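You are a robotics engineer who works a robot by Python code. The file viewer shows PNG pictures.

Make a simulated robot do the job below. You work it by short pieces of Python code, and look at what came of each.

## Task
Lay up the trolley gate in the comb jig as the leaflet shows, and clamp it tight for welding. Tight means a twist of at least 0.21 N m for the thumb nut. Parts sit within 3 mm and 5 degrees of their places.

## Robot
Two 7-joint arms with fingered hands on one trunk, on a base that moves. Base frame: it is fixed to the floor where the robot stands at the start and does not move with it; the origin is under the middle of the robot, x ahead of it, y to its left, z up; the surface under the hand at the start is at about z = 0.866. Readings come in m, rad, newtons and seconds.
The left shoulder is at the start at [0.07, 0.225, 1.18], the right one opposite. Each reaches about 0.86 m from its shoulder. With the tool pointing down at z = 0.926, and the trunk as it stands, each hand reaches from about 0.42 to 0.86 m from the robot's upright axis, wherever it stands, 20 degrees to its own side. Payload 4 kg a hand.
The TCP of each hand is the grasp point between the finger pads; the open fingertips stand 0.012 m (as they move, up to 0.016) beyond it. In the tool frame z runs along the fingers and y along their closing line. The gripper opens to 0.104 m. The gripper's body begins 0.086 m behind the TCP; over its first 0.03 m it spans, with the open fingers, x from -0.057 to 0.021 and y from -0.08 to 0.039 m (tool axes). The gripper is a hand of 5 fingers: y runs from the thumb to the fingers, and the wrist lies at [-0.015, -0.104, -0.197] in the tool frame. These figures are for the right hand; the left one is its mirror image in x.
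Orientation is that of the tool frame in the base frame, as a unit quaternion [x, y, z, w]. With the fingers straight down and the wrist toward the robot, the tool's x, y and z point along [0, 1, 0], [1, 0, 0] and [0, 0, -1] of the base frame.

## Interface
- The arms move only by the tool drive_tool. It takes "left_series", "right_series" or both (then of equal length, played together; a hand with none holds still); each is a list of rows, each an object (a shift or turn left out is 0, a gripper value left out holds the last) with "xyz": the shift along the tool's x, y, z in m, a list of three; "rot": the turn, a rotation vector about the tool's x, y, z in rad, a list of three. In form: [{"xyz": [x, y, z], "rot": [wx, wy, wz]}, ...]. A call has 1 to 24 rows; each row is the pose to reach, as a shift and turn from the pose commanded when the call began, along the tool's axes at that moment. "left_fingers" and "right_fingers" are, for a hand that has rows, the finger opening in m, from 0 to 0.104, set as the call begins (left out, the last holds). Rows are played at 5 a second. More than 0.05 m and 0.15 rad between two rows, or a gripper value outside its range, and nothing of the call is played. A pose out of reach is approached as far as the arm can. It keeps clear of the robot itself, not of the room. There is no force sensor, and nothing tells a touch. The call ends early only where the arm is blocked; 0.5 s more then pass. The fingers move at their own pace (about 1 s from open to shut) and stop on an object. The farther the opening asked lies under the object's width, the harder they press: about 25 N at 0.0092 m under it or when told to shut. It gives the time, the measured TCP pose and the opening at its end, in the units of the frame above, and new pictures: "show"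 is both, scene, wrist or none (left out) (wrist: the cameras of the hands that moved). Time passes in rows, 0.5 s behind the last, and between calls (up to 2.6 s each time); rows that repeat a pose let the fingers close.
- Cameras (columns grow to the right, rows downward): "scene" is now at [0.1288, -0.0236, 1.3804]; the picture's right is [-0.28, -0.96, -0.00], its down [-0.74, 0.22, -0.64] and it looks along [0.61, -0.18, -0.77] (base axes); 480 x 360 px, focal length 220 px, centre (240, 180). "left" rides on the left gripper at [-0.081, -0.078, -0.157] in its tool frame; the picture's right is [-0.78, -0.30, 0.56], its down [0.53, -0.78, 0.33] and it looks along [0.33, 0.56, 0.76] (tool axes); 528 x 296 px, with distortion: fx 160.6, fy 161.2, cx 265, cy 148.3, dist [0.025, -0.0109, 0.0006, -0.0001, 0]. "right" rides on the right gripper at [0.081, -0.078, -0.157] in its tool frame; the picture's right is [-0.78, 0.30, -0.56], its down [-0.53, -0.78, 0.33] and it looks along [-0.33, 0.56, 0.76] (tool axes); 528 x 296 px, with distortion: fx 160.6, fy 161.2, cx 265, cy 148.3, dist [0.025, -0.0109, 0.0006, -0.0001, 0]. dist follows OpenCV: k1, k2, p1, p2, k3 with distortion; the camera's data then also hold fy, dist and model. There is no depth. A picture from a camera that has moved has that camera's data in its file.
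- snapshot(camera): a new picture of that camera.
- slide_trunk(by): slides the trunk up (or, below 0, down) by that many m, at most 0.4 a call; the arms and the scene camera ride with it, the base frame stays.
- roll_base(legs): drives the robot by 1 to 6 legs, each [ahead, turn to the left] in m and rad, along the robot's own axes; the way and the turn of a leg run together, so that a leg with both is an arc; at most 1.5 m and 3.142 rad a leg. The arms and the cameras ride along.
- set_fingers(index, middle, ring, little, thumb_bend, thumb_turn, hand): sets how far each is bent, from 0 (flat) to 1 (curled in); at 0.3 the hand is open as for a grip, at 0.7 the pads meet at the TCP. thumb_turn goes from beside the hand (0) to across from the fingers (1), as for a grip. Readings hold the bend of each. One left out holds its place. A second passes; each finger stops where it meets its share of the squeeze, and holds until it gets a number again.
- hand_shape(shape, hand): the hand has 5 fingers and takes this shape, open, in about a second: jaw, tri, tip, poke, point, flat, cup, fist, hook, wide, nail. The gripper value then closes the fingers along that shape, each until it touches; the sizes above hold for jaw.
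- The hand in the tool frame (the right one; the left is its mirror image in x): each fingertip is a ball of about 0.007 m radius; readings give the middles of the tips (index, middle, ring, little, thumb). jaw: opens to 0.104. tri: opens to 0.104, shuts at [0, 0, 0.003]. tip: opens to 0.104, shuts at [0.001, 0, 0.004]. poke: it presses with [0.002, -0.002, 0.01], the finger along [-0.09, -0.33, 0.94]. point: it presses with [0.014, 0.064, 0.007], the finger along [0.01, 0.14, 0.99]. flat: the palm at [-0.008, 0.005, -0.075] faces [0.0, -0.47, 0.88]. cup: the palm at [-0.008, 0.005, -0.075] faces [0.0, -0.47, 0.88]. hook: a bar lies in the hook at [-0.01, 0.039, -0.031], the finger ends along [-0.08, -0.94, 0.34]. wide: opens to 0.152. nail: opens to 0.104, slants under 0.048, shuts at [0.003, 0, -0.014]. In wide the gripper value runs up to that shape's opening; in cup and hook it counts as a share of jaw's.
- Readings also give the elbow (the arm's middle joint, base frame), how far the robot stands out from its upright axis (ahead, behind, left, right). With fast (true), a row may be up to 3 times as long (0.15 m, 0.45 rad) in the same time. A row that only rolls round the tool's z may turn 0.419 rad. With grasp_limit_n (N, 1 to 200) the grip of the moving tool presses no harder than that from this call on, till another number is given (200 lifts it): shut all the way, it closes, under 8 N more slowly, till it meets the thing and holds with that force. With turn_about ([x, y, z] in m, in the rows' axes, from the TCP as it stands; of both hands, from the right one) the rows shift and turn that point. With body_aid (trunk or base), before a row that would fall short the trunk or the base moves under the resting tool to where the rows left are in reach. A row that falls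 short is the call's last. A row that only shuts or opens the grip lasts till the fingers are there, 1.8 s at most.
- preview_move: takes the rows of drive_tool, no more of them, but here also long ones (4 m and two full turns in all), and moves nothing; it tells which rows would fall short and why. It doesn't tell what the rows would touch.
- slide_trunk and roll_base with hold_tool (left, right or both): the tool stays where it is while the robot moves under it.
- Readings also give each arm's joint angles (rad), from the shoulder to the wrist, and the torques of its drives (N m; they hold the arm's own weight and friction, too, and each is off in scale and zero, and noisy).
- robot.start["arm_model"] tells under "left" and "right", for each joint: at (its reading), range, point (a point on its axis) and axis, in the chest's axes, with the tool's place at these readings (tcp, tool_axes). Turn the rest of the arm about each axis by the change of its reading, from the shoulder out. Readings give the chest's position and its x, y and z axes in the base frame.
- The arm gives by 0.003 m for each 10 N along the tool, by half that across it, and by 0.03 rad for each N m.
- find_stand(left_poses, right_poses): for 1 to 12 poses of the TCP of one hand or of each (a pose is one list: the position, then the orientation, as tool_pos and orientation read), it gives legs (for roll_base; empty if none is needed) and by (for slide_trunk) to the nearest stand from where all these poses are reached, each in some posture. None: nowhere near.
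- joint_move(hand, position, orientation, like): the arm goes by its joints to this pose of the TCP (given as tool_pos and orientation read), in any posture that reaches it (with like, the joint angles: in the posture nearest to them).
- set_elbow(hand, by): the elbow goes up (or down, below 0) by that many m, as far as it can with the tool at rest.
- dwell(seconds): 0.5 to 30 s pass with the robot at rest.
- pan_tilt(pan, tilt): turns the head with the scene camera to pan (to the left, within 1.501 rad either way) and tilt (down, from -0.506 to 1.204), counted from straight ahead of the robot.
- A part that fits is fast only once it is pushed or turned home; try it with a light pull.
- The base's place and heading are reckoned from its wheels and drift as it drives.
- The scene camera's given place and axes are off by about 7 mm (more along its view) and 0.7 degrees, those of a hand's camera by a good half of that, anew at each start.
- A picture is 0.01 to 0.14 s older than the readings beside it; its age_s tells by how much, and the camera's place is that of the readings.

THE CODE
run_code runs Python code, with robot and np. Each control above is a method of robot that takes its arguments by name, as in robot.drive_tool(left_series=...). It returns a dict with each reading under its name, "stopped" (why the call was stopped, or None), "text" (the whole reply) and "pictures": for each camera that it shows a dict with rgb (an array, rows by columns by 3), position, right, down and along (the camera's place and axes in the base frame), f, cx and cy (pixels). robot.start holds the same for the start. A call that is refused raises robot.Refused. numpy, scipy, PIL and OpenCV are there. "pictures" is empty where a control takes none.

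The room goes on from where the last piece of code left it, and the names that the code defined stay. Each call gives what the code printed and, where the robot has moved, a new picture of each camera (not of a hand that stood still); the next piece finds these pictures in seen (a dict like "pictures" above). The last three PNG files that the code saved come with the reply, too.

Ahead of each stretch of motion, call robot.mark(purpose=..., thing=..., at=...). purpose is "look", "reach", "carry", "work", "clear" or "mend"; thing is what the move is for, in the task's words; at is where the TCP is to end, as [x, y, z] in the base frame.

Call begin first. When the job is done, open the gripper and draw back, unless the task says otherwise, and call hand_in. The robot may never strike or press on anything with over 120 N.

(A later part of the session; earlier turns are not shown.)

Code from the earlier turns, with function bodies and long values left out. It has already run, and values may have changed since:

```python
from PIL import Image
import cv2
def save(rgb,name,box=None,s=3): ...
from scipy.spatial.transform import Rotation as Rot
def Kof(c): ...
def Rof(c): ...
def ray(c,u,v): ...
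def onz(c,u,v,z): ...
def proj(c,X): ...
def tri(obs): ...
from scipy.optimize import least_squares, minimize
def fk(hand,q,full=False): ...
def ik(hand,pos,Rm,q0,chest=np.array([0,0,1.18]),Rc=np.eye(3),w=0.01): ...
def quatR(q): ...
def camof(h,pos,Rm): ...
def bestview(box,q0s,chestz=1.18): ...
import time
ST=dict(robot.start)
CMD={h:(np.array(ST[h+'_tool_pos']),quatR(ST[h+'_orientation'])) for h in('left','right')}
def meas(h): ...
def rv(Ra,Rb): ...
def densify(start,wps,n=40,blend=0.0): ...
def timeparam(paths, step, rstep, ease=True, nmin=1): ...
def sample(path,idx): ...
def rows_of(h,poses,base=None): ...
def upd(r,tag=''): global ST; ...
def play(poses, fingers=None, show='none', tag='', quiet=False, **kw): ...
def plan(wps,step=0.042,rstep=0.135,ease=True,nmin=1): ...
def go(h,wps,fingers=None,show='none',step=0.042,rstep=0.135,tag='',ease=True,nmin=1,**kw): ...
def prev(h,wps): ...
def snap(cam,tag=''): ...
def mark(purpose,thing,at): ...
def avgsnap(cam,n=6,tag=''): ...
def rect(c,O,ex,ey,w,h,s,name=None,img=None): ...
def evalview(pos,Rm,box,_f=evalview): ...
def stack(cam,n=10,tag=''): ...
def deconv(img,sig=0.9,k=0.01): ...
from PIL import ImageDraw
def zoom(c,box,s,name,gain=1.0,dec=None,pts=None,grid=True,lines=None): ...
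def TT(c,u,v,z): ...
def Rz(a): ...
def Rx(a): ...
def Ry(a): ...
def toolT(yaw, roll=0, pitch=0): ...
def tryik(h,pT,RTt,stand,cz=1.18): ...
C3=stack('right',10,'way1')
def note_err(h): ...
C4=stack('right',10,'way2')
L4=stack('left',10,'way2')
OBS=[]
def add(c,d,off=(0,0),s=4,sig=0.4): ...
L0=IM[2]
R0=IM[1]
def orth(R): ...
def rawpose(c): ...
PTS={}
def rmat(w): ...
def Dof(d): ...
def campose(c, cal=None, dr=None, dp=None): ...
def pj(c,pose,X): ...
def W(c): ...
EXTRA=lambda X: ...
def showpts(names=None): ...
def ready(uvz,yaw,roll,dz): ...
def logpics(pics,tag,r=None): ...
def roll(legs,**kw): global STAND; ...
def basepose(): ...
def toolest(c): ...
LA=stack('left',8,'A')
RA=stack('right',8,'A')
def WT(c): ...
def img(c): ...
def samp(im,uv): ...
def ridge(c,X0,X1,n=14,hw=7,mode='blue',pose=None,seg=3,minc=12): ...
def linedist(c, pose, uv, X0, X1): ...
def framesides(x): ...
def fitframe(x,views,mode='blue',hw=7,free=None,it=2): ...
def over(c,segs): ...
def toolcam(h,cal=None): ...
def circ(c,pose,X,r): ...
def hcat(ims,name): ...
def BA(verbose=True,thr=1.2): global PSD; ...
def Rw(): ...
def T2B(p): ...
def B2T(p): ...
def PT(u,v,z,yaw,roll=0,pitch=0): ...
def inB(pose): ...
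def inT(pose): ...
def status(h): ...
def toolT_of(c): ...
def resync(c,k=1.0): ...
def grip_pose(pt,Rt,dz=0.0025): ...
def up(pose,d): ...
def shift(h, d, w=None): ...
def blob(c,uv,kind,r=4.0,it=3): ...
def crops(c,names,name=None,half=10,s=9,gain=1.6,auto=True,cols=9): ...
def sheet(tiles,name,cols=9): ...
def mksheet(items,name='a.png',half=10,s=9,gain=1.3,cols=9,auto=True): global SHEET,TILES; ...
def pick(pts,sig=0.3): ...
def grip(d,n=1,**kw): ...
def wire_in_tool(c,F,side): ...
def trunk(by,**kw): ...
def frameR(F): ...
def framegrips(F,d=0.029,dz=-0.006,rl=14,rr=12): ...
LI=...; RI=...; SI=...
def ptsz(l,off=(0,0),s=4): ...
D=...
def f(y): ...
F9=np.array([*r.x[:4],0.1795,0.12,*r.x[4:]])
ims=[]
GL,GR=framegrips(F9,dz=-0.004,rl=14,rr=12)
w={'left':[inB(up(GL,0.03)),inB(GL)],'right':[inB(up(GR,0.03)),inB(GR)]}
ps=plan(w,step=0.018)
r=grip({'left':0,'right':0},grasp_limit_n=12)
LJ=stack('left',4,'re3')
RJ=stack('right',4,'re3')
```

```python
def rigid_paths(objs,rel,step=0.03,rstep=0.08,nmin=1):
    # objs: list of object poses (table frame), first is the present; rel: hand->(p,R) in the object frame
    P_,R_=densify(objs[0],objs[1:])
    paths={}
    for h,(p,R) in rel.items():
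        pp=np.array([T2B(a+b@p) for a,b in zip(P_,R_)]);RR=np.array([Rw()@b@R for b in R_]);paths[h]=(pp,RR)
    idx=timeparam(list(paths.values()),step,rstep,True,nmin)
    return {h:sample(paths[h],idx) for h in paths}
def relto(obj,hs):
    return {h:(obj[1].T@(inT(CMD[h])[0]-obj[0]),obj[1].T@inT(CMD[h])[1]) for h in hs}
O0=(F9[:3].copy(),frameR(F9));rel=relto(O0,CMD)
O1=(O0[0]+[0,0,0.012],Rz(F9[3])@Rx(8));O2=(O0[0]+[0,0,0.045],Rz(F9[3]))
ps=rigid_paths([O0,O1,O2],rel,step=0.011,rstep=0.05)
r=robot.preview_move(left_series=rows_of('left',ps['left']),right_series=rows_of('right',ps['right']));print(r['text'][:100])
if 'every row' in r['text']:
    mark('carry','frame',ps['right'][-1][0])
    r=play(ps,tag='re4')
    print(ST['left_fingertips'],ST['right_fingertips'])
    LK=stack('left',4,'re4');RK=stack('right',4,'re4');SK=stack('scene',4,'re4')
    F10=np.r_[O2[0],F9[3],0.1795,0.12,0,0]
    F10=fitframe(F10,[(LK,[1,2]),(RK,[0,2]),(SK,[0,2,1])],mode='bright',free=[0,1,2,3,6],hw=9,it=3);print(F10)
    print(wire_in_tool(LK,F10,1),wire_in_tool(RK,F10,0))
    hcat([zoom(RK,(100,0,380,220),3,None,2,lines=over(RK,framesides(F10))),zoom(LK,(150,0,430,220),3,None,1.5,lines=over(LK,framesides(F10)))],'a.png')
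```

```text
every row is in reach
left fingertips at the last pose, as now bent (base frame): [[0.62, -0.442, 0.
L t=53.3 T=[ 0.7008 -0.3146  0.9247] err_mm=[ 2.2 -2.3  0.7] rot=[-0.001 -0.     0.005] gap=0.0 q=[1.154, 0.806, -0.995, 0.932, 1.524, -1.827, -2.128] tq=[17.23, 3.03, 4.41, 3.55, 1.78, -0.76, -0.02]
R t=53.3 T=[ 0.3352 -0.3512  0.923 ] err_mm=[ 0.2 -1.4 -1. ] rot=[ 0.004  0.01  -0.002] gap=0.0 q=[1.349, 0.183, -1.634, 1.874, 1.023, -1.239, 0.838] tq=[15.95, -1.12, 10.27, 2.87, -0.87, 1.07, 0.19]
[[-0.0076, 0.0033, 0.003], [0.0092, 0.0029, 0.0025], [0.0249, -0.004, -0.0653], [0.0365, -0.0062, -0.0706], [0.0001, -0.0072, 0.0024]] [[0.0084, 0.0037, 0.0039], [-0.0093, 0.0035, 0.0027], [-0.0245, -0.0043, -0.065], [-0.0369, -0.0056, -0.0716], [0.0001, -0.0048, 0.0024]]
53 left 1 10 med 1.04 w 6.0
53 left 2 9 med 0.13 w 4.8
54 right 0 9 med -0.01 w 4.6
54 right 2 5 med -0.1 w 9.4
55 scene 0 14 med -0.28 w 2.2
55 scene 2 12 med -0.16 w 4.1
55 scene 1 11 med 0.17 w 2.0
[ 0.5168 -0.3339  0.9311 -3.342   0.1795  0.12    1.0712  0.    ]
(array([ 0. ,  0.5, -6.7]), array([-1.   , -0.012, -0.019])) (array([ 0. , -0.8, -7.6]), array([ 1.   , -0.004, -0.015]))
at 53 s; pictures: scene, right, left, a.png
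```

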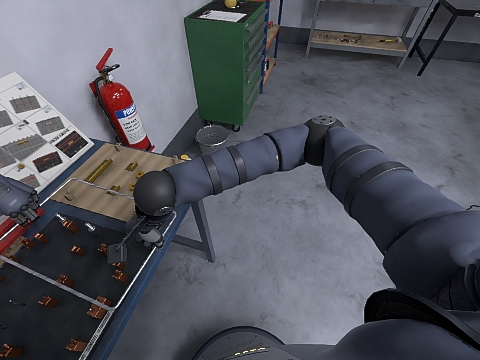

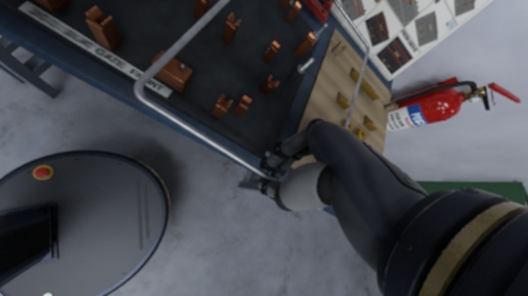

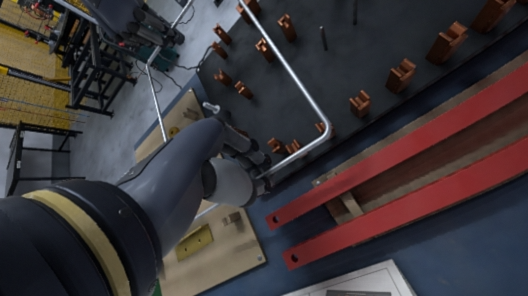

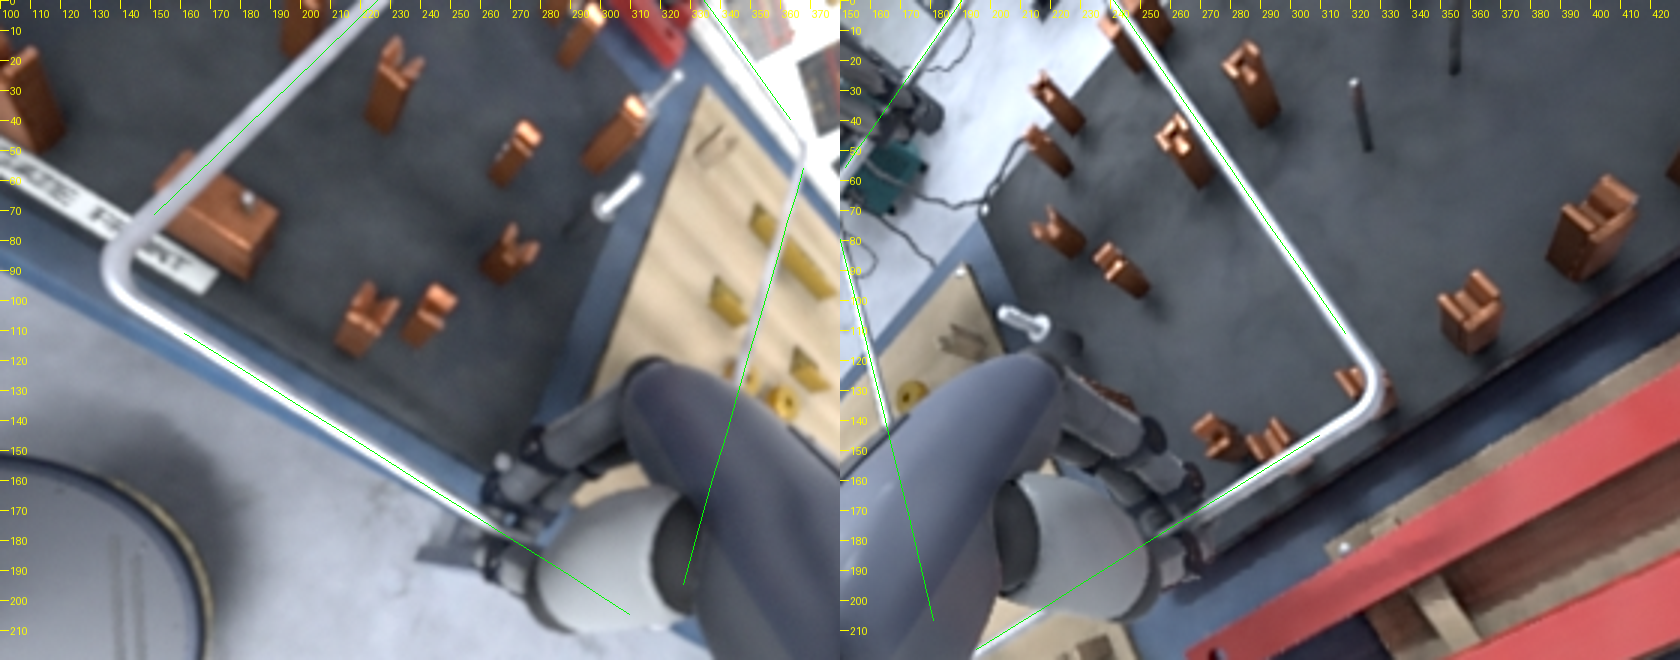

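```python
mark('carry','frame',T2B([0.5726,-0.316,0.95]))
zs=(0.008,0.02,0.028)
r=play({'left':[shift('left',[0.0012,0,z]) for z in zs],'right':[shift('right',[-0.0008,0,z]) for z in zs]},tag='re5')
r=roll([[0,float(np.radians(35))]])
print(ST['left_fingertips'],ST['right_fingertips'])
LM=stack('left',4,'re6');RM=stack('right',4,'re6');SM=stack('scene',4,'re6')
zoom(RM,(0,0,400,296),4,'a.png',1.6,(0.9,0.02));zoom(LM,(128,0,528,296),4,'b.png',1.4,(0.6,0.05))
```

```text
L t=54.4 T=[ 0.7    -0.3158  0.9543] err_mm=[ 0.2 -3.5  2.3] rot=[-0.004 -0.     0.005] gap=0.0 q=[1.196, 0.813, -0.979, 0.948, 1.529, -1.88, -2.101] tq=[17.92, 2.8, 4.41, 3.05, 1.33, -0.58, -0.07]
R t=54.4 T=[ 0.3343 -0.351   0.9511] err_mm=[-0.  -1.2 -0.9] rot=[ 0.003  0.011 -0.002] gap=0.0 q=[1.391, 0.182, -1.59, 1.899, 1.075, -1.283, 0.84] tq=[15.44, -1.69, 9.28, 2.22, -0.66, 0.71, 0.05]
None [0.0205, -0.092, -0.603] [ 0.0333 -0.0833  0.    ] -22.54935504638864 [0.0178, -0.0882, 1.2265] [56]
L t=56.6 T=[0.717  0.0917 0.9539] err_mm=[ 1.6 -2.2  1.9] rot=[-0.003 -0.001  0.003] gap=0.0 q=[1.196, 0.812, -0.979, 0.946, 1.527, -1.88, -2.105] tq=[17.99, 3.26, 4.23, 3.21, 1.24, -0.52, -0.01]
R t=56.6 T=[ 0.4336 -0.1411  0.9518] err_mm=[ 1.8 -1.5 -0.2] rot=[-0.001  0.007  0.005] gap=0.0 q=[1.391, 0.183, -1.587, 1.899, 1.08, -1.281, 0.829] tq=[15.01, -0.91, 9.31, 2.92, -0.66, 0.8, 0.1]
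[[-0.0089, 0.0021, 0.0027], [0.0079, 0.0026, 0.0033], [0.0249, -0.004, -0.0653], [0.0365, -0.0062, -0.0706], [0.0, -0.0059, 0.0018]] [[0.0086, 0.003, 0.003], [-0.0086, 0.0028, 0.004], [-0.0245, -0.0043, -0.065], [-0.0369, -0.0056, -0.0716], [-0.0003, -0.0046, 0.0025]]
at 57 s; pictures: scene, right, left, a.png, b.png
```

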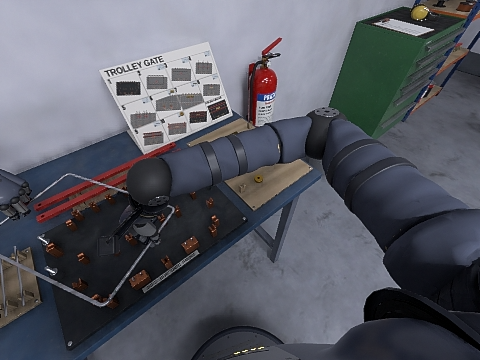

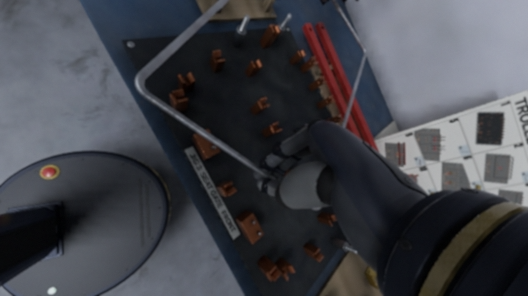

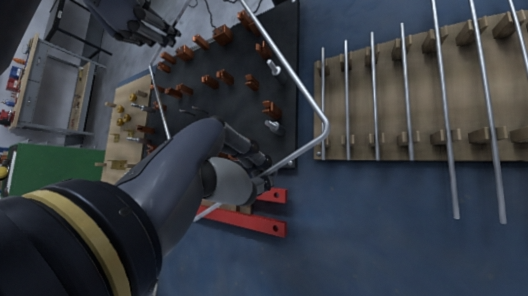

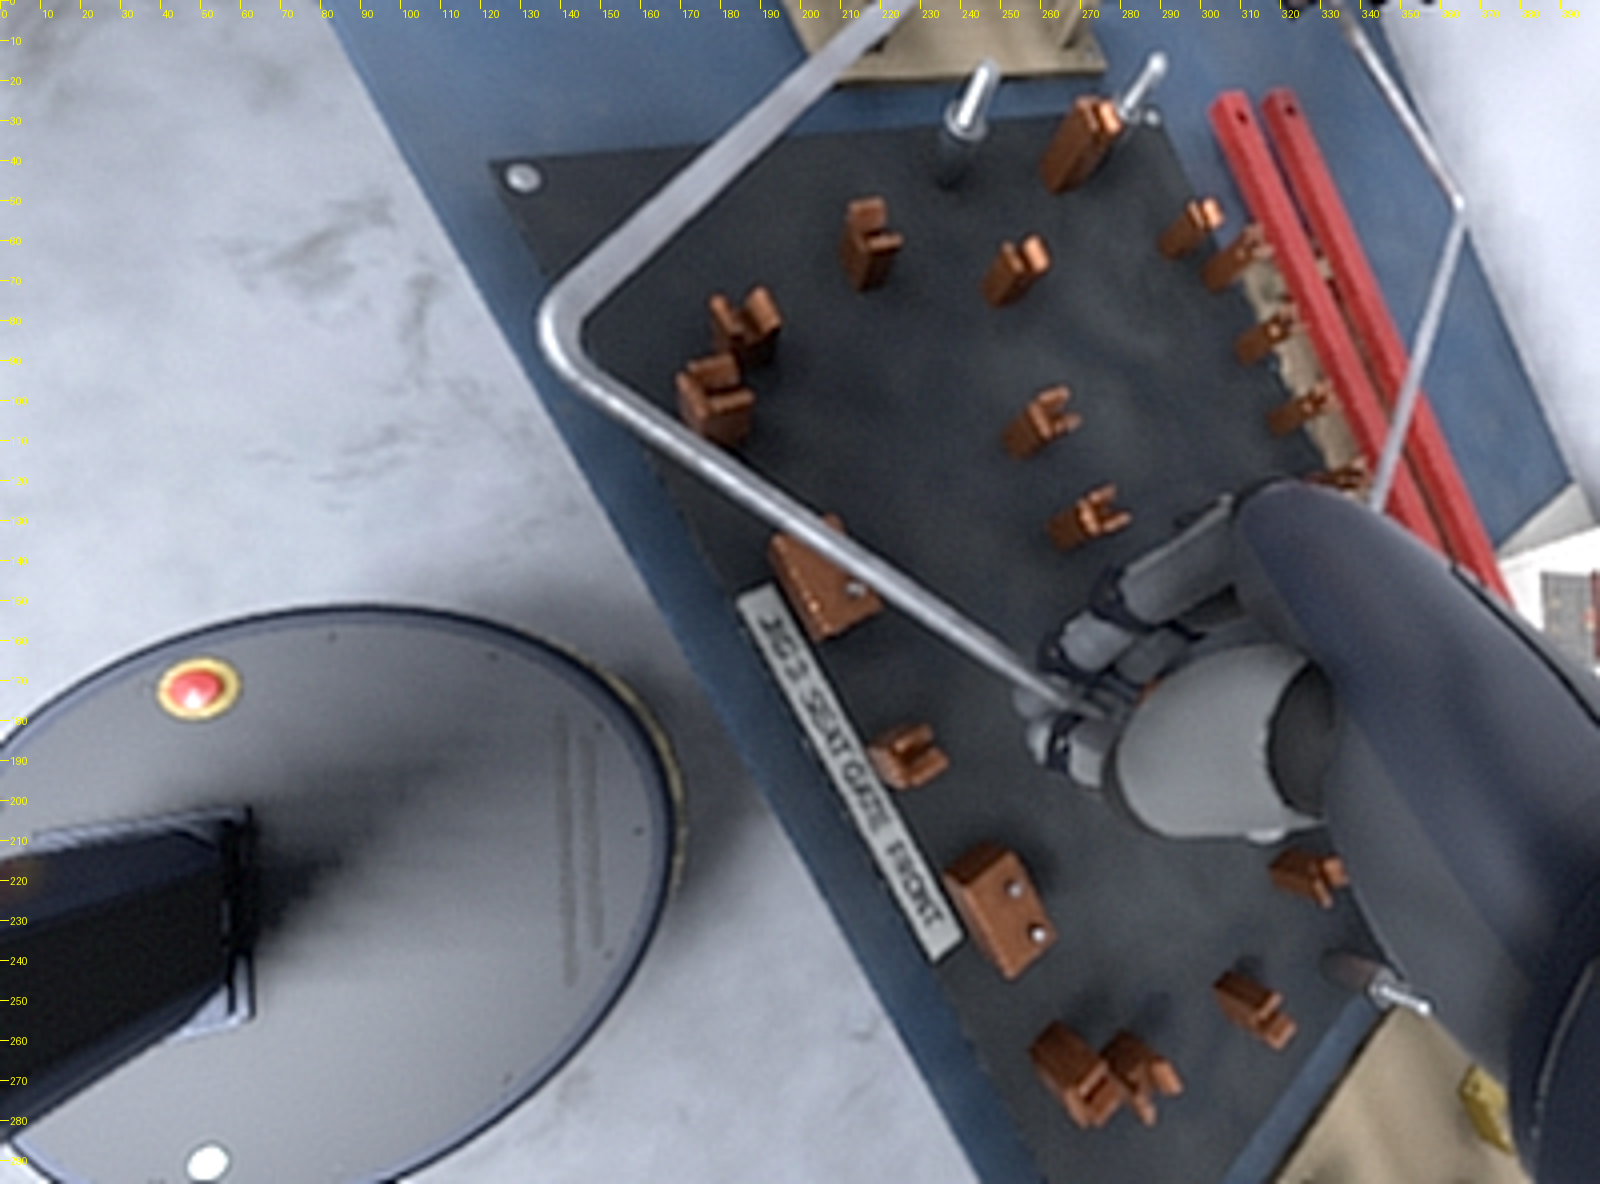

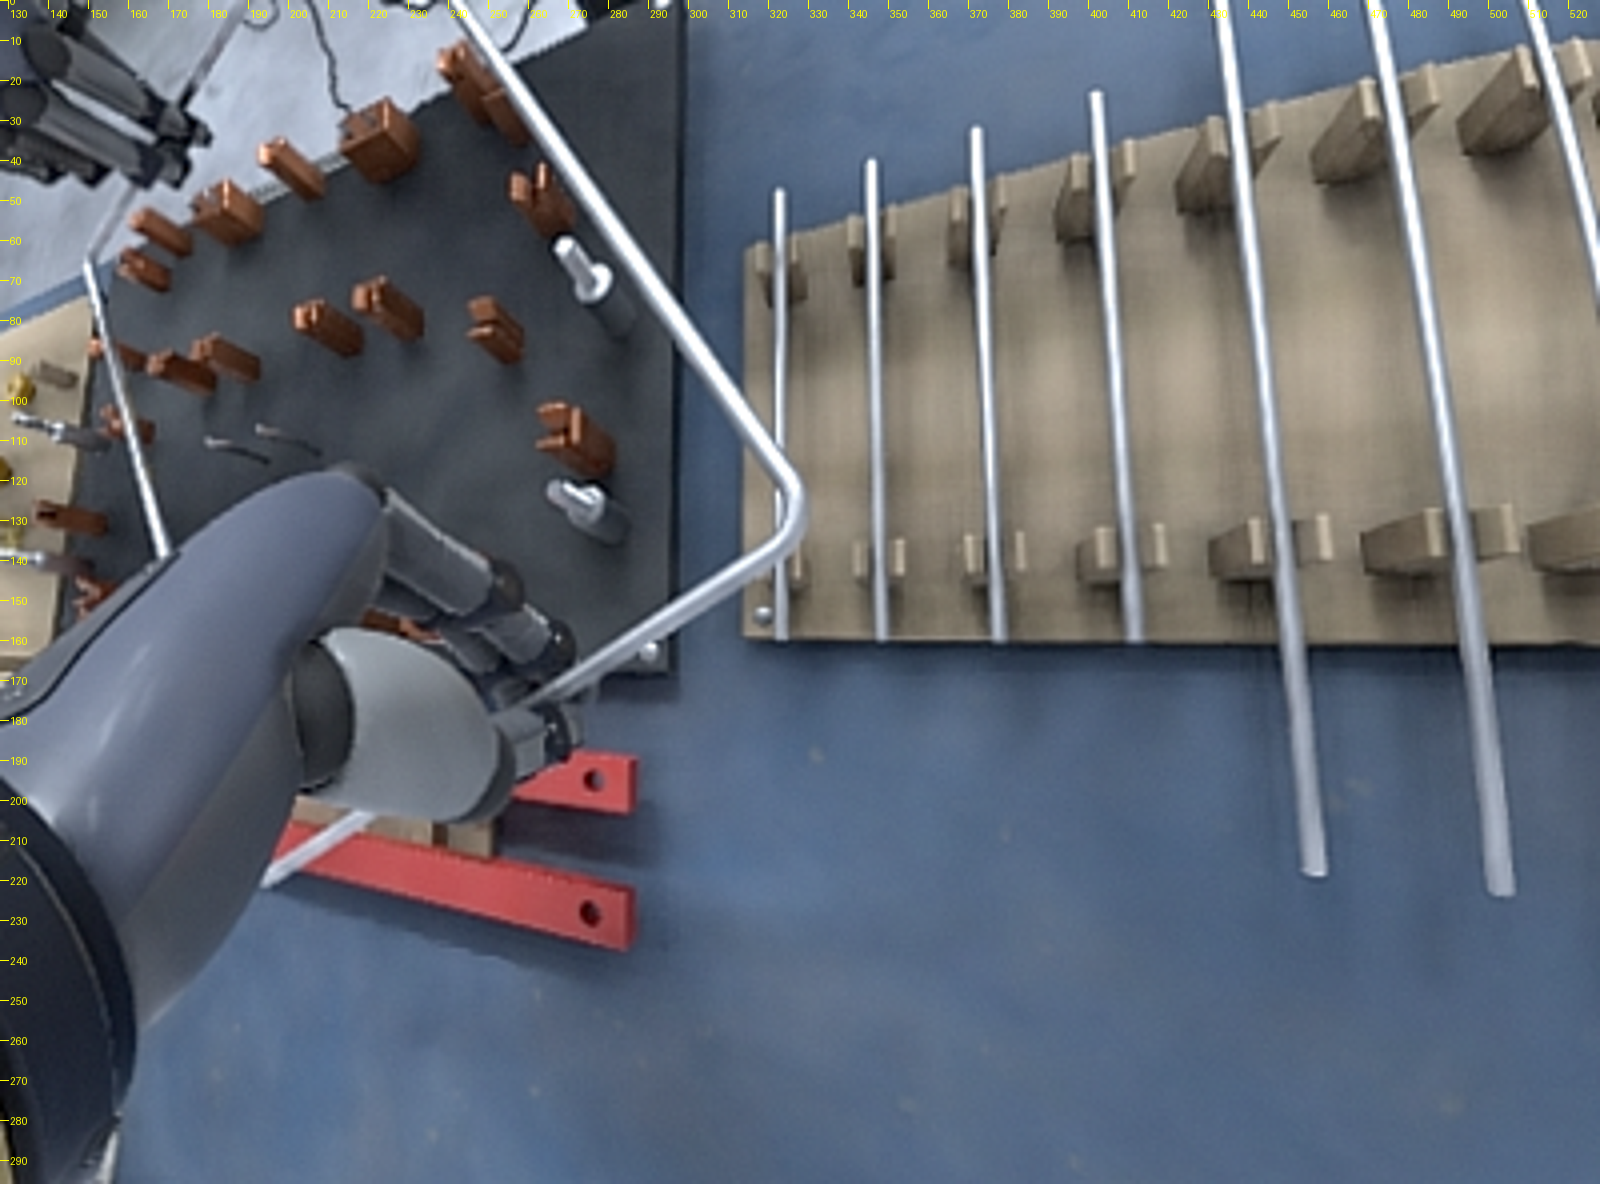

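```python
add(LM,dict(sBL=(648,652),stFL=(565,245,.7),stBL=(556,490,.7),hAL=(594,779),hBL=(590,913),rkBR=(764,615),pinL=(260,430),pinR=(209,441),r9n=(779,189),r9f=(782,638),r8n=(871,160),r8f=(881,639),r7n=(976,128),r7f=(999,640),r6n=(1096,92),r6f=(1135,640),r5f=(1316,873,.6),r4f=(1502,892,.6)),(128,0))
add(RM,dict(sFL=(523,178),sBL=(1152,117),stFL=(987,66,.7),stBL=(1157,61,.7),hAL=(1242,117),hBL=(1292,110),t2=(856,590),t3=(1015,888),t4=(1039,935),stFR=(1424,1008,.7)))
def EXTRA(X):
    r=[]
    # the jig is level and symmetric
    for g in (['sFL','sFR','sBL','sBR'],['stFL','stFR','stBL','stBR'],['t1','t2','t3','t4'],['pinL','pinR'],['hAL','hAR','hBL','hBR'],['n1','n2','n3','n4'],['r6n','r6f','r7n','r7f','r8n','r8f','r9n','r9f','r5n','r5f','r4n','r4f','r3n','r3f']):
        z=np.array([X[n][2] for n in g]);r+=list((z-z.mean())/0.0005)
    return r
BA(56)
showpts('sFL sFR sBL sBR stFL stFR stBL stBR t1 t2 t3 t4 pinL pinR hAL hAR hBL hBR'.split())
def jigframe():
    s=np.array([PTS[n] for n in('sFL','sFR','sBL','sBR')]);c=s.mean(0)
    dv=(s[0]-s[1]+s[2]-s[3])/2;du=(s[2]-s[0]+s[3]-s[1])/2
    a=(np.arctan2(-dv[0],dv[1])*0.46**2+np.arctan2(du[1],du[0])*0.31**2)/(0.46**2+0.31**2)
    return np.array([c[0],c[1],0]),np.degrees(a)
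JC,JA=jigframe();print(JC,JA)
def J(a,b,z): return JC+Rz(JA)@np.array([a,b,z])
def toJ(p): return Rz(JA).T@(np.array(p)-JC)
for n in 'sFL sFR sBL sBR stFL stFR stBL stBR t1 t2 t3 t4 pinL pinR'.split(): print(n,np.round(toJ(PTS[n])*1000,1))
```

```text
scene [ 0.8  6.8 -4.2 11.6  2.4  7.7] sd [1.2 1.5 1.1 2.2 1.5 1. ]
left [ 2.1  0.6 -2.1 -5.5 -4.2  1.6] sd [0.5 0.6 1.  1.5 1.1 1.2]
right [-2.2 -1.2  2.5  0.6 -2.8 -5.5] sd [0.5 0.5 1.  1.4 1.3 1.1]
drift 2 [  0.7  -1.4 -10.2]
drift 3 [-3.  -2.   9.1]
drift 4 [-2.3 -0.6 -3.6]
drift 5 [-2.9 -0.  -0.1]
57 left re6 rms 0.22 [ 0.4 -0.   0.2 -0.3 -0.4  0.1] []
58 right re6 rms 0.69 [-0.4  0.  -0.3 -0.4  0.6  0.2] [('stFR', [3.0, 0.1])]
sFL [386.8  97.6 866.4] [0.6 0.6 1.1]
sFR [ 384.7 -365.1  866.4] [0.7 0.7 1.1]
sBL [695.2  95.8 866.3] [0.6 0.5 1.1]
sBR [ 693.1 -366.6  866.3] [0.7 0.6 1.1]
stFL [543.6  80.  923.7] [0.7 0.6 1.1]
stFR [ 541.1 -348.9  923.4] [0.7 0.6 1.1]
stBL [638.5  79.  923.5] [0.8 0.7 1.1]
stBR [ 635.7 -348.7  923.3] [0.9 0.7 1.1]
t1 [410.3 -56.9 901.1] [0.6 0.6 1.1]
t2 [410.1 -75.6 901.1] [0.6 0.5 1.1]
t3 [ 409.7 -192.9  901.4] [0.6 0.6 1.2]
t4 [ 409.5 -211.5  900.8] [0.6 0.6 1.2]
pinL [ 579.7 -112.4  906.3] [0.6 0.5 1.1]
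pinR [ 579.4 -157.3  906.4] [0.6 0.5 1.1]
hAL [747.3  79.  882.7] [0.7 0.6 1.1]
hAR [ 746.1 -350.2  882.4] [0.7 0.6 1.1]
hBL [797.6  78.7 882.7] [0.8 0.6 1.1]
hBR [ 796.1 -350.4  882.7] [0.7 0.6 1.1]
[ 0.5399 -0.1346  0.    ] -0.27682645810937506
sFL [-154.2  231.4  866.4]
sFR [-154.1 -231.2  866.4]
sBL [154.1 231.1 866.3]
sBR [ 154.2 -231.3  866.3]
stFL [  2.6 214.6 923.7]
stFR [   2.2 -214.3  923.4]
stBL [ 97.5 214.1 923.5]
stBR [  96.8 -213.7  923.3]
t1 [-130.    77.1  901.1]
t2 [-130.1   58.4  901.1]
t3 [-130.   -59.   901.4]
t4 [-130.1  -77.5  900.8]
pinL [ 39.7  22.4 906.3]
pinR [ 39.5 -22.6 906.4]
at 57 s; pictures: none, as the robot has not moved
```

```python
OBS[:]=[o for o in OBS if not(o[0]==RM['id'] and o[1]=='stFR')]
ZP=0.8652
def postboxes(a,b,along,outs,hs,ht,z1,z2,fl,stop=False,wt=0.003):
    # along: 'a' or 'b' ; returns list of 8-point convex pieces in the table frame
    es=np.array([1.,0,0]) if along=='a' else np.array([0,1.,0]);et=np.array([0,1.,0]) if along=='a' else np.array([1.,0,0]);es=es*outs
    o=np.array([a,b,0]);ez=np.array([0,0,1.])
    B=[[o+s*hs*es+t*ht*et+z*ez for s in(-1,1) for t in(-1,1) for z in(ZP,z1)]]
    for t in(-1,1): B.append([o+s*hs*es+t*(ht+f-k)*et+z*ez for s in(-1,1) for k in(0,wt) for f,z in((0,z1),(fl,z2))])
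    if stop: B.append([o+(hs+f-k)*es+t*ht*et+z*ez for t in(-1,1) for k in(0,wt) for f,z in((0,z1),(fl*0.5,z2))])
    return [np.array([J(*p) for p in bx]) for bx in B]
def coppermask(c):
    if 'cu' not in c:
        im=img(c);v=(im[...,0]-im[...,2])/(im.sum(2)+25);c['cu']=np.clip((v+0.02)/0.22,0,1)
    return c['cu']
def render(c,po,boxes,box,S=6,sig=0.8):
    m=np.zeros(((box[3]-box[1])*S,(box[2]-box[0])*S),np.uint8)
    for bx in boxes:
        p=(pj(c,po,bx)-box[:2])*S-0.5;h=cv2.convexHull((p*16).astype(np.int32));cv2.fillConvexPoly(m,h,255,cv2.LINE_AA,4)
    m=cv2.GaussianBlur(m.astype(np.float32)/255,(0,0),sig*S);return cv2.resize(m,(box[2]-box[0],box[3]-box[1]),interpolation=cv2.INTER_AREA)
def postlines(c,boxes):
    po=campose(c);L=[]
    for bx in boxes:
        h=cv2.convexHull(pj(c,po,bx).astype(np.float32))[:,0];L.append(np.r_[h,h[:1]])
    return L
def showposts(items,name,s=6,size=300):
    T=[]
    for c,boxes in items:
        po=campose(c);p=pj(c,po,np.vstack(boxes));m=(p.min(0)+p.max(0))/2;half=int(max(np.ptp(p,axis=0))/2+5);x0,y0=int(m[0])-half,int(m[1])-half
        I=zoom(c,(x0,y0,x0+2*half,y0+2*half),12,None,2.0,(0.9,0.02) if c['cam']=='right' else None,grid=False,lines=postlines(c,boxes)).resize((size,size),Image.LANCZOS);ImageDraw.Draw(I).text((2,2),str(c['id']),fill=(255,255,0));T.append(I)
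    sheet(T,name,6)
fp=lambda a,b,al:postboxes(a,b,al,1,0.005,0.0065,0.890,0.897,0.004)
rp=lambda a,b,o:postboxes(a,b,'a',o,0.007,0.005,0.894,0.901,0.003,True)
showposts([(RA,fp(-0.117,-0.1565,'b')),(RA,fp(-0.058,-0.18,'a')),(RM,fp(-0.117,0.1565,'b')),(LA,fp(0.122,-0.1565,'b')),(C3,fp(0.122,-0.1565,'b')),(C3,fp(0.0025,-0.1565,'b')),
 (RM,fp(-0.058,0.18,'a')),(C4,fp(-0.058,0.18,'a')),(L4,fp(-0.117,0.1565,'b')),(LI,fp(0.122,0.1565,'b')),(LM,fp(0.0025,0.1565,'b')),(C4,fp(0.0025,0.1565,'b')),
 (RA,rp(-0.137,-0.135,-1)),(RI,rp(-0.137,0,-1)),(LI,rp(0.14,0,1)),(C3,rp(0.14,-0.045,1)),(LI,rp(-0.022,-0.045,-1)),(C4,rp(-0.137,0,-1))],'a.png')
```

```text
at 57 s; pictures: a.png
```

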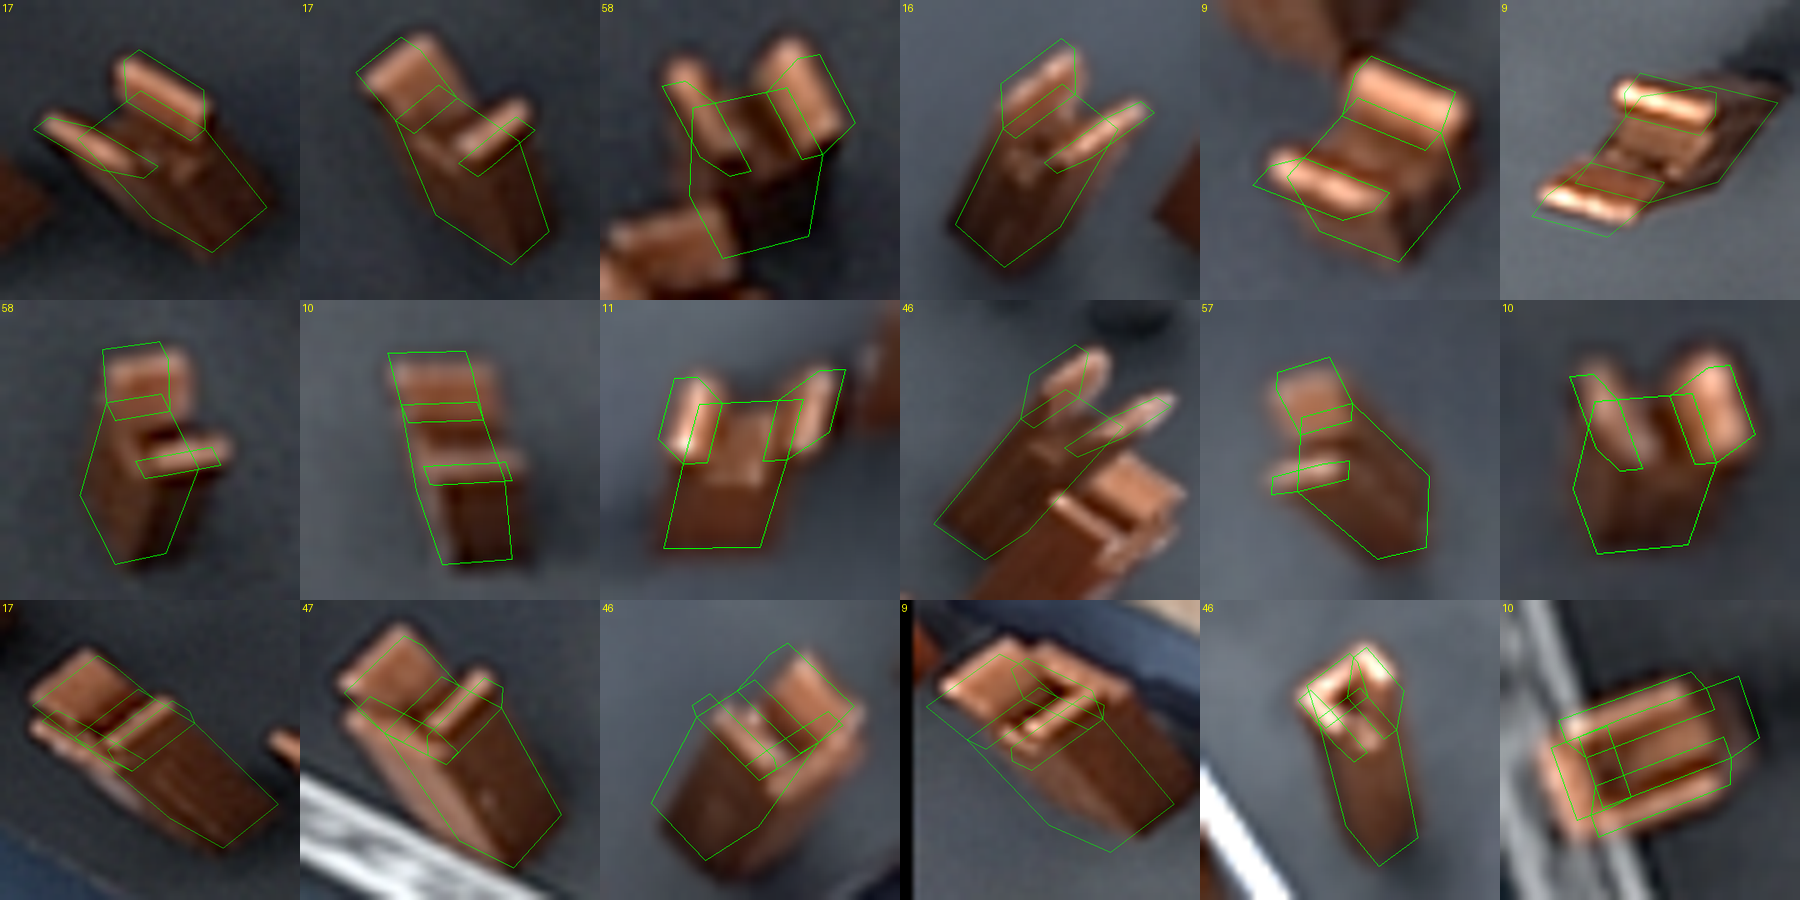

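```python
def fitpost(items,fn,x0,scale,verbose=True):
    # items: (picture, sign a/b placement); fn(x,item)->boxes
    D=[]
    for it in items:
        c=it[0];po=campose(c);p=pj(c,po,np.vstack(fn(x0,it)));H,Wd=c['rgb'].shape[:2]
        box=np.array([max(0,int(p[:,0].min())-3),max(0,int(p[:,1].min())-3),min(Wd,int(p[:,0].max())+4),min(H,int(p[:,1].max())+4)])
        if box[2]-box[0]<6 or box[3]-box[1]<6: continue
        D.append((it,c,po,box,coppermask(c)[box[1]:box[3],box[0]:box[2]]))
    def f(y):
        x=x0+y*scale
        return np.concatenate([(render(c,po,fn(x,it),box,sig=1.0 if c['cam']=='right' else 0.7)-m).ravel() for it,c,po,box,m in D]+[y*0.05])
    y=np.zeros(len(x0))
    for k in range(6):
        r0=f(y);Jm=np.array([(f(y+0.3*e)-f(y-0.3*e))/0.6 for e in np.eye(len(y))]).T
        w=1/(1+(r0/0.5)**2);y=y-np.linalg.solve(Jm.T@(Jm*w[:,None])+0.3*np.eye(len(y)),Jm.T@(w*r0))
    return x0+y*scale,np.sqrt((f(y)**2).mean())
t0=time.time()
FPI=[(RA,-1,-1),(RM,-1,1),(LA,1,-1),(C3,1,-1),(L4,-1,1),(C4,-1,1),(RI,-1,-1),(LI,-1,-1),(L4,1,1),(RM,1,1),(RI,1,-1),(LJ,1,-1)][:-1]
x,e=fitpost(FPI,lambda x,it:postboxes(x[0]+it[1]*x[1],x[2]+it[2]*x[3],'b',1,*x[4:]),np.array([0.0025,0.12,0,0.1565,0.005,0.0065,0.890,0.897,0.004]),0.001);print('frame long',x*1000,e)
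x,e=fitpost([(RA,-1),(RM,1),(C4,1),(L4,1),(RI,-1),(LI,-1),(RK,-1),(LM,1)],lambda x,it:postboxes(x[0],x[1]+it[1]*x[2],'a',1,*x[3:]),np.array([-0.057,0,0.18,0.005,0.0065,0.890,0.897,0.004]),0.001);print('frame short',x*1000,e)
x,e=fitpost([(C3,-1),(LM,1),(C4,1),(L4,1),(RI,-1),(LI,-1),(RM,1),(RK,-1),(LK,-1)],lambda x,it:postboxes(x[0],x[1]+it[1]*x[2],'b',1,*x[3:]),np.array([0.0025,0,0.1565,0.005,0.0065,0.890,0.897,0.004]),0.001);print('cross',x*1000,e)
rfn=lambda o:(lambda x,it:postboxes(x[0],x[1]+it[1]*x[2],'a',o,*x[3:],True))
x0=np.array([0,0,0.045,0.007,0.005,0.894,0.901,0.003])
x0[0]=-0.137;x,e=fitpost([(RA,-3),(RI,0),(C4,0),(C4,3),(L4,3),(RI,-3),(LI,-3),(RM,0),(RK,-3),(LM,0)],rfn(-1),x0,0.001);print('front',x*1000,e)
x0[0]=0.141;x,e=fitpost([(LI,0),(LI,1),(LI,-1),(C3,-1),(C3,-2),(C3,-3),(LA,-3),(LK,-1),(LK,0),(L0,0),(L0,-1),(L0,1)],rfn(1),x0,0.001);print('back',x*1000,e)
x0[0]=-0.022;x,e=fitpost([(LI,-1),(LI,1),(C4,1),(C4,2),(C4,-1),(C4,-2),(L4,1),(L4,2),(RM,1),(RM,2),(RI,-1),(LM,2),(LM,1),(RK,-2)],rfn(-1),x0,0.001);print('mid',x*1000,e)
x,e=fitpost([(LA,-1),(C3,-1),(RA,-1),(LM,1),(L4,1),(C4,1),(RM,1),(RI,-1),(C4,-1)],lambda x,it:postboxes(x[0],x[1]+it[1]*x[2],'b',it[1],*x[3:],True),np.array([0.066,0,0.205,0.007,0.006,0.903,0.91,0.003]),0.001);print('hinge',x*1000,e)
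print(time.time()-t0)
```

```text
frame long [  2.8782 120.1418   0.304  157.4321   5.7294   8.0826 891.7931 897.8375   1.6929] 0.27199154289013044
frame short [-56.7814   0.0734 179.7032   5.9386   7.5517 891.4716 897.3928   1.7479] 0.08840054526482181
cross [  3.2031   0.0921 156.9632   5.9443   7.1003 891.2642 898.2667   2.0871] 0.11113347223705648
front [-138.4342   -0.1535   44.8851    7.77      6.3331  901.3192  901.8827    2.6287] 0.18254180989723448
back [144.3408  -0.4625  44.6786   7.6696   6.415  894.3189 902.6616   1.2569] 0.13451134457256247
mid [-23.4547  -0.0542  44.7455   7.4328   6.5159 898.973  901.063    2.446 ] 0.15003390600050445
hinge [ 66.903   -0.3743 204.9426   8.0346   7.2508 901.7032 907.8552   2.3413] 0.11163578125838819
11.472272634506226
at 57 s; pictures: none, as the robot has not moved
```

```python
A0=0.0029
def J(a,b,z): return JC+Rz(JA)@np.array([a+A0,b,z])
def toJ(p): return Rz(JA).T@(np.array(p)-JC)-[A0,0,0]
def predframe(F,cOld,cNew):
    p0,R0_=toolT_of(cOld);p1,R1=toolT_of(cNew);Rr=R1@R0_.T
    c=p1+Rr@(F[:3]-p0);e=Rot.from_matrix(Rr@frameR(F)).as_euler('ZXY',degrees=True)
    return np.r_[c,e[0],F[4],F[5],e[1],e[2]]
F11=(predframe(F10,LK,LM)+predframe(F10,RK,RM))/2;print(F11)
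F11=fitframe(F11,[(LM,[1,2]),(RM,[0,2]),(SM,[0,2,1])],mode='bright',free=[0,1,2,3,6],hw=11,it=3);print(F11)
print(wire_in_tool(LM,F11,1),wire_in_tool(RM,F11,0))
resync(LM,0.0);resync(RM,0.0)
O0=(F11[:3].copy(),frameR(F11));rel=relto(O0,CMD)
O1=(J(0.005,0.02,0.955),Rz(JA+80));O2=(J(0,0,0.932),Rz(JA+90))
ps=rigid_paths([O0,O1,O2],rel,step=0.028,rstep=0.085)
print(len(ps['left']))
r=robot.preview_move(left_series=rows_of('left',ps['left']),right_series=rows_of('right',ps['right']));print(r['text'][:500])
hcat([zoom(RM,(100,0,380,220),3,None,2,lines=over(RM,framesides(F11))),zoom(LM,(150,0,430,220),3,None,1.5,lines=over(LM,framesides(F11)))],'a.png')
```

```text
[ 0.574  -0.0223  0.9603 30.6522  0.1795  0.12    1.0514 -0.0348]
57 left 1 11 med -0.21 w 6.4
57 left 2 9 med -0.11 w 5.2
58 right 0 10 med 0.04 w 7.1
58 right 2 5 med 0.09 w 9.7
59 scene 0 14 med 0.1 w 2.9
59 scene 2 10 med 0.01 w 4.5
59 scene 1 8 med -0.14 w 2.0
[ 0.5758 -0.0214  0.9587 30.4609  0.1795  0.12    4.9518 -0.0348]
(array([ 0. , -1.3, -7.7]), array([-0.996, -0.027, -0.086])) (array([ 0. ,  2.5, -4. ]), array([ 0.997, -0.011, -0.082]))
left resync [ 1.9 -1.9  1.6] [-3.4 -1.6  3.8]
right resync [ 1.1 -1.   0.8] [-0.9  9.1  5.3]
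14
every row is in reach
left fingertips at the last pose, as now bent (base frame): [[0.506, -0.065, 0.92], [0.523, -0.068, 0.922], [0.531, -0.08, 0.991], [0.542, -0.082, 0.998], [0.516, -0.059, 0.924]]
right fingertips at the last pose, as now bent (base frame): [[0.487, -0.426, 0.922], [0.505, -0.429, 0.924], [0.517, -0.424, 0.993], [0.528, -0.427, 1.0], [0.494, -0.435, 0.925]]
at 57 s; pictures: scene, a.png
```

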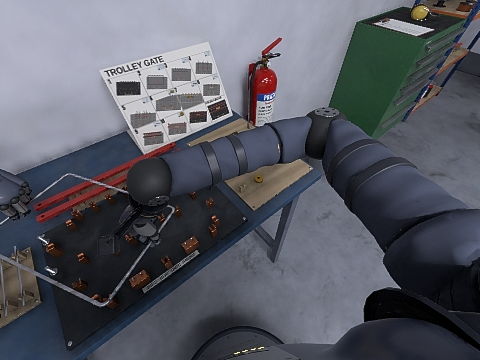

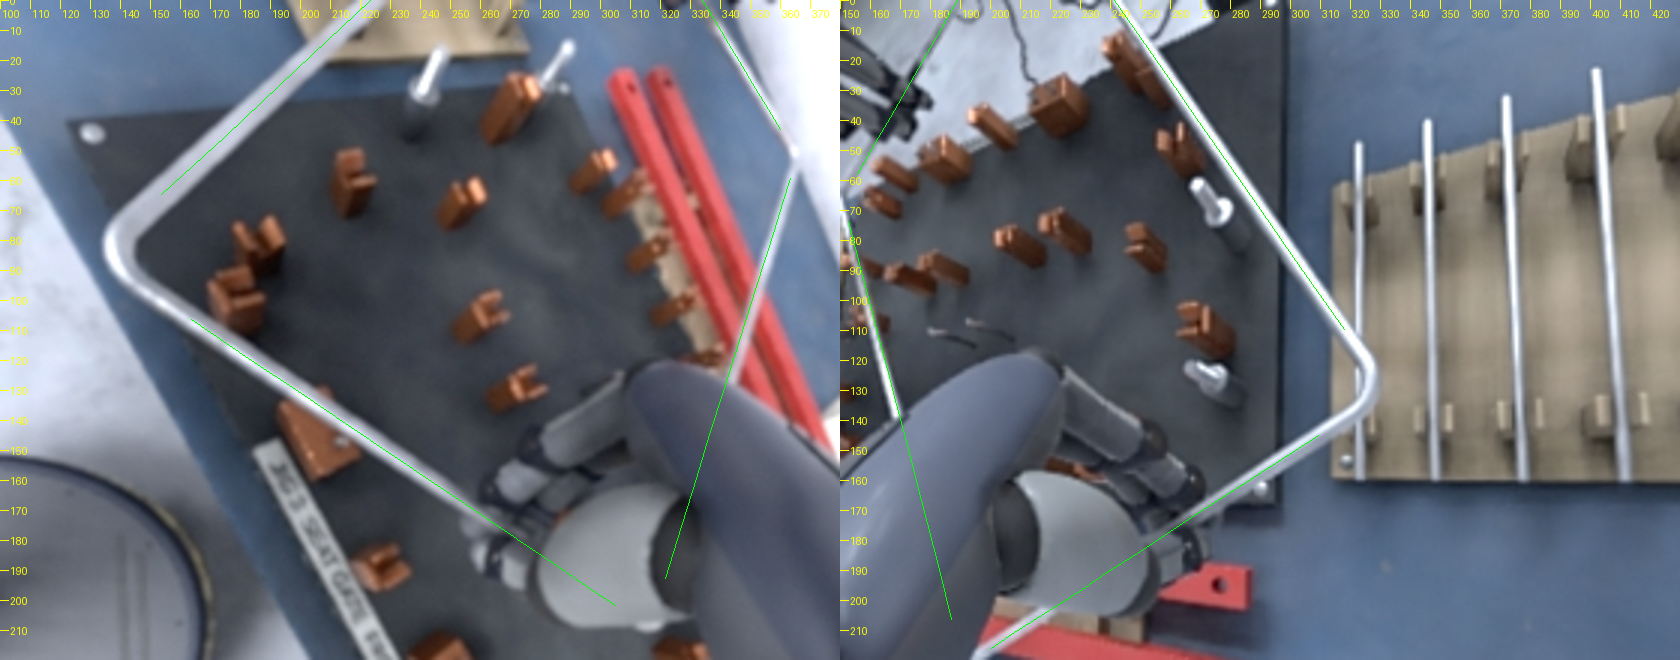

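```python
mark('carry','frame',ps['right'][-1][0])
r=play(ps,tag='pl1')
print(ST['left_fingertips'],ST['right_fingertips'])
LN=stack('left',4,'pl1');RN=stack('right',4,'pl1');SN=stack('scene',4,'pl1')
F12=(predframe(F11,LM,LN)+predframe(F11,RM,RN))/2;print(F12)
F12=fitframe(F12,[(LN,[1,2]),(RN,[0,2]),(SN,[0,2,1,3])],mode='bright',free=[0,1,2,3,6],hw=11,it=3);print(F12,toJ(F12[:3]),F12[3]-JA-90)
print(wire_in_tool(LN,F12,1),wire_in_tool(RN,F12,0))
zoom(RN,(0,0,400,296),4,'a.png',1.6,(0.9,0.02),lines=over(RN,framesides(F12)));zoom(LN,(128,0,528,296),4,'b.png',1.4,(0.6,0.05),lines=over(LN,framesides(F12)))
```

```text
L t=59.7 T=[0.5129 0.0435 0.9221] err_mm=[ 0.4 -1.5 -0.3] rot=[-0.003  0.     0.006] gap=0.0 q=[0.663, 1.358, -0.88, 2.164, 1.419, -1.094, -0.468] tq=[9.32, 7.66, 6.4, 2.93, 0.81, 1.57, -0.02]
R t=59.7 T=[ 0.5703 -0.3201  0.9252] err_mm=[ 1.  -2.  -2.5] rot=[-0.003  0.006  0.007] gap=0.0 q=[1.358, 0.255, -1.464, 1.101, 1.735, -1.278, -1.208] tq=[19.57, -3.06, 7.69, 4.3, 1.33, 0.27, 0.14]
[[-0.0089, 0.0021, 0.0027], [0.0079, 0.0026, 0.0033], [0.0249, -0.004, -0.0653], [0.0365, -0.0062, -0.0706], [0.0, -0.0059, 0.0018]] [[0.0092, 0.0034, 0.0037], [-0.0086, 0.0028, 0.004], [-0.0245, -0.0043, -0.065], [-0.0369, -0.0056, -0.0716], [-0.0013, -0.0056, 0.0029]]
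[ 0.5417 -0.1372  0.9301 89.8246  0.1795  0.12    0.2041 -0.116 ]
60 left 1 11 med 0.94 w 6.9
60 left 2 9 med 0.06 w 6.2
61 right 0 11 med 0.03 w 7.0
61 right 2 5 med -0.04 w 9.6
62 scene 0 13 med -0.32 w 2.3
62 scene 2 14 med -0.06 w 2.5
62 scene 1 8 med -0.27 w 3.9
62 scene 3 14 med 0.03 w 2.2
[ 0.5419 -0.1381  0.9311 89.9475  0.1795  0.12    0.6663 -0.116 ] [-0.0009 -0.0035  0.9311] 0.22427937595681158
(array([ 0. , -1.1, -9.6]), array([-0.995, -0.028, -0.093])) (array([ 0. ,  1.2, -5.6]), array([ 0.996, -0.015, -0.09 ]))
at 60 s; pictures: scene, right, left, a.png, b.png
```

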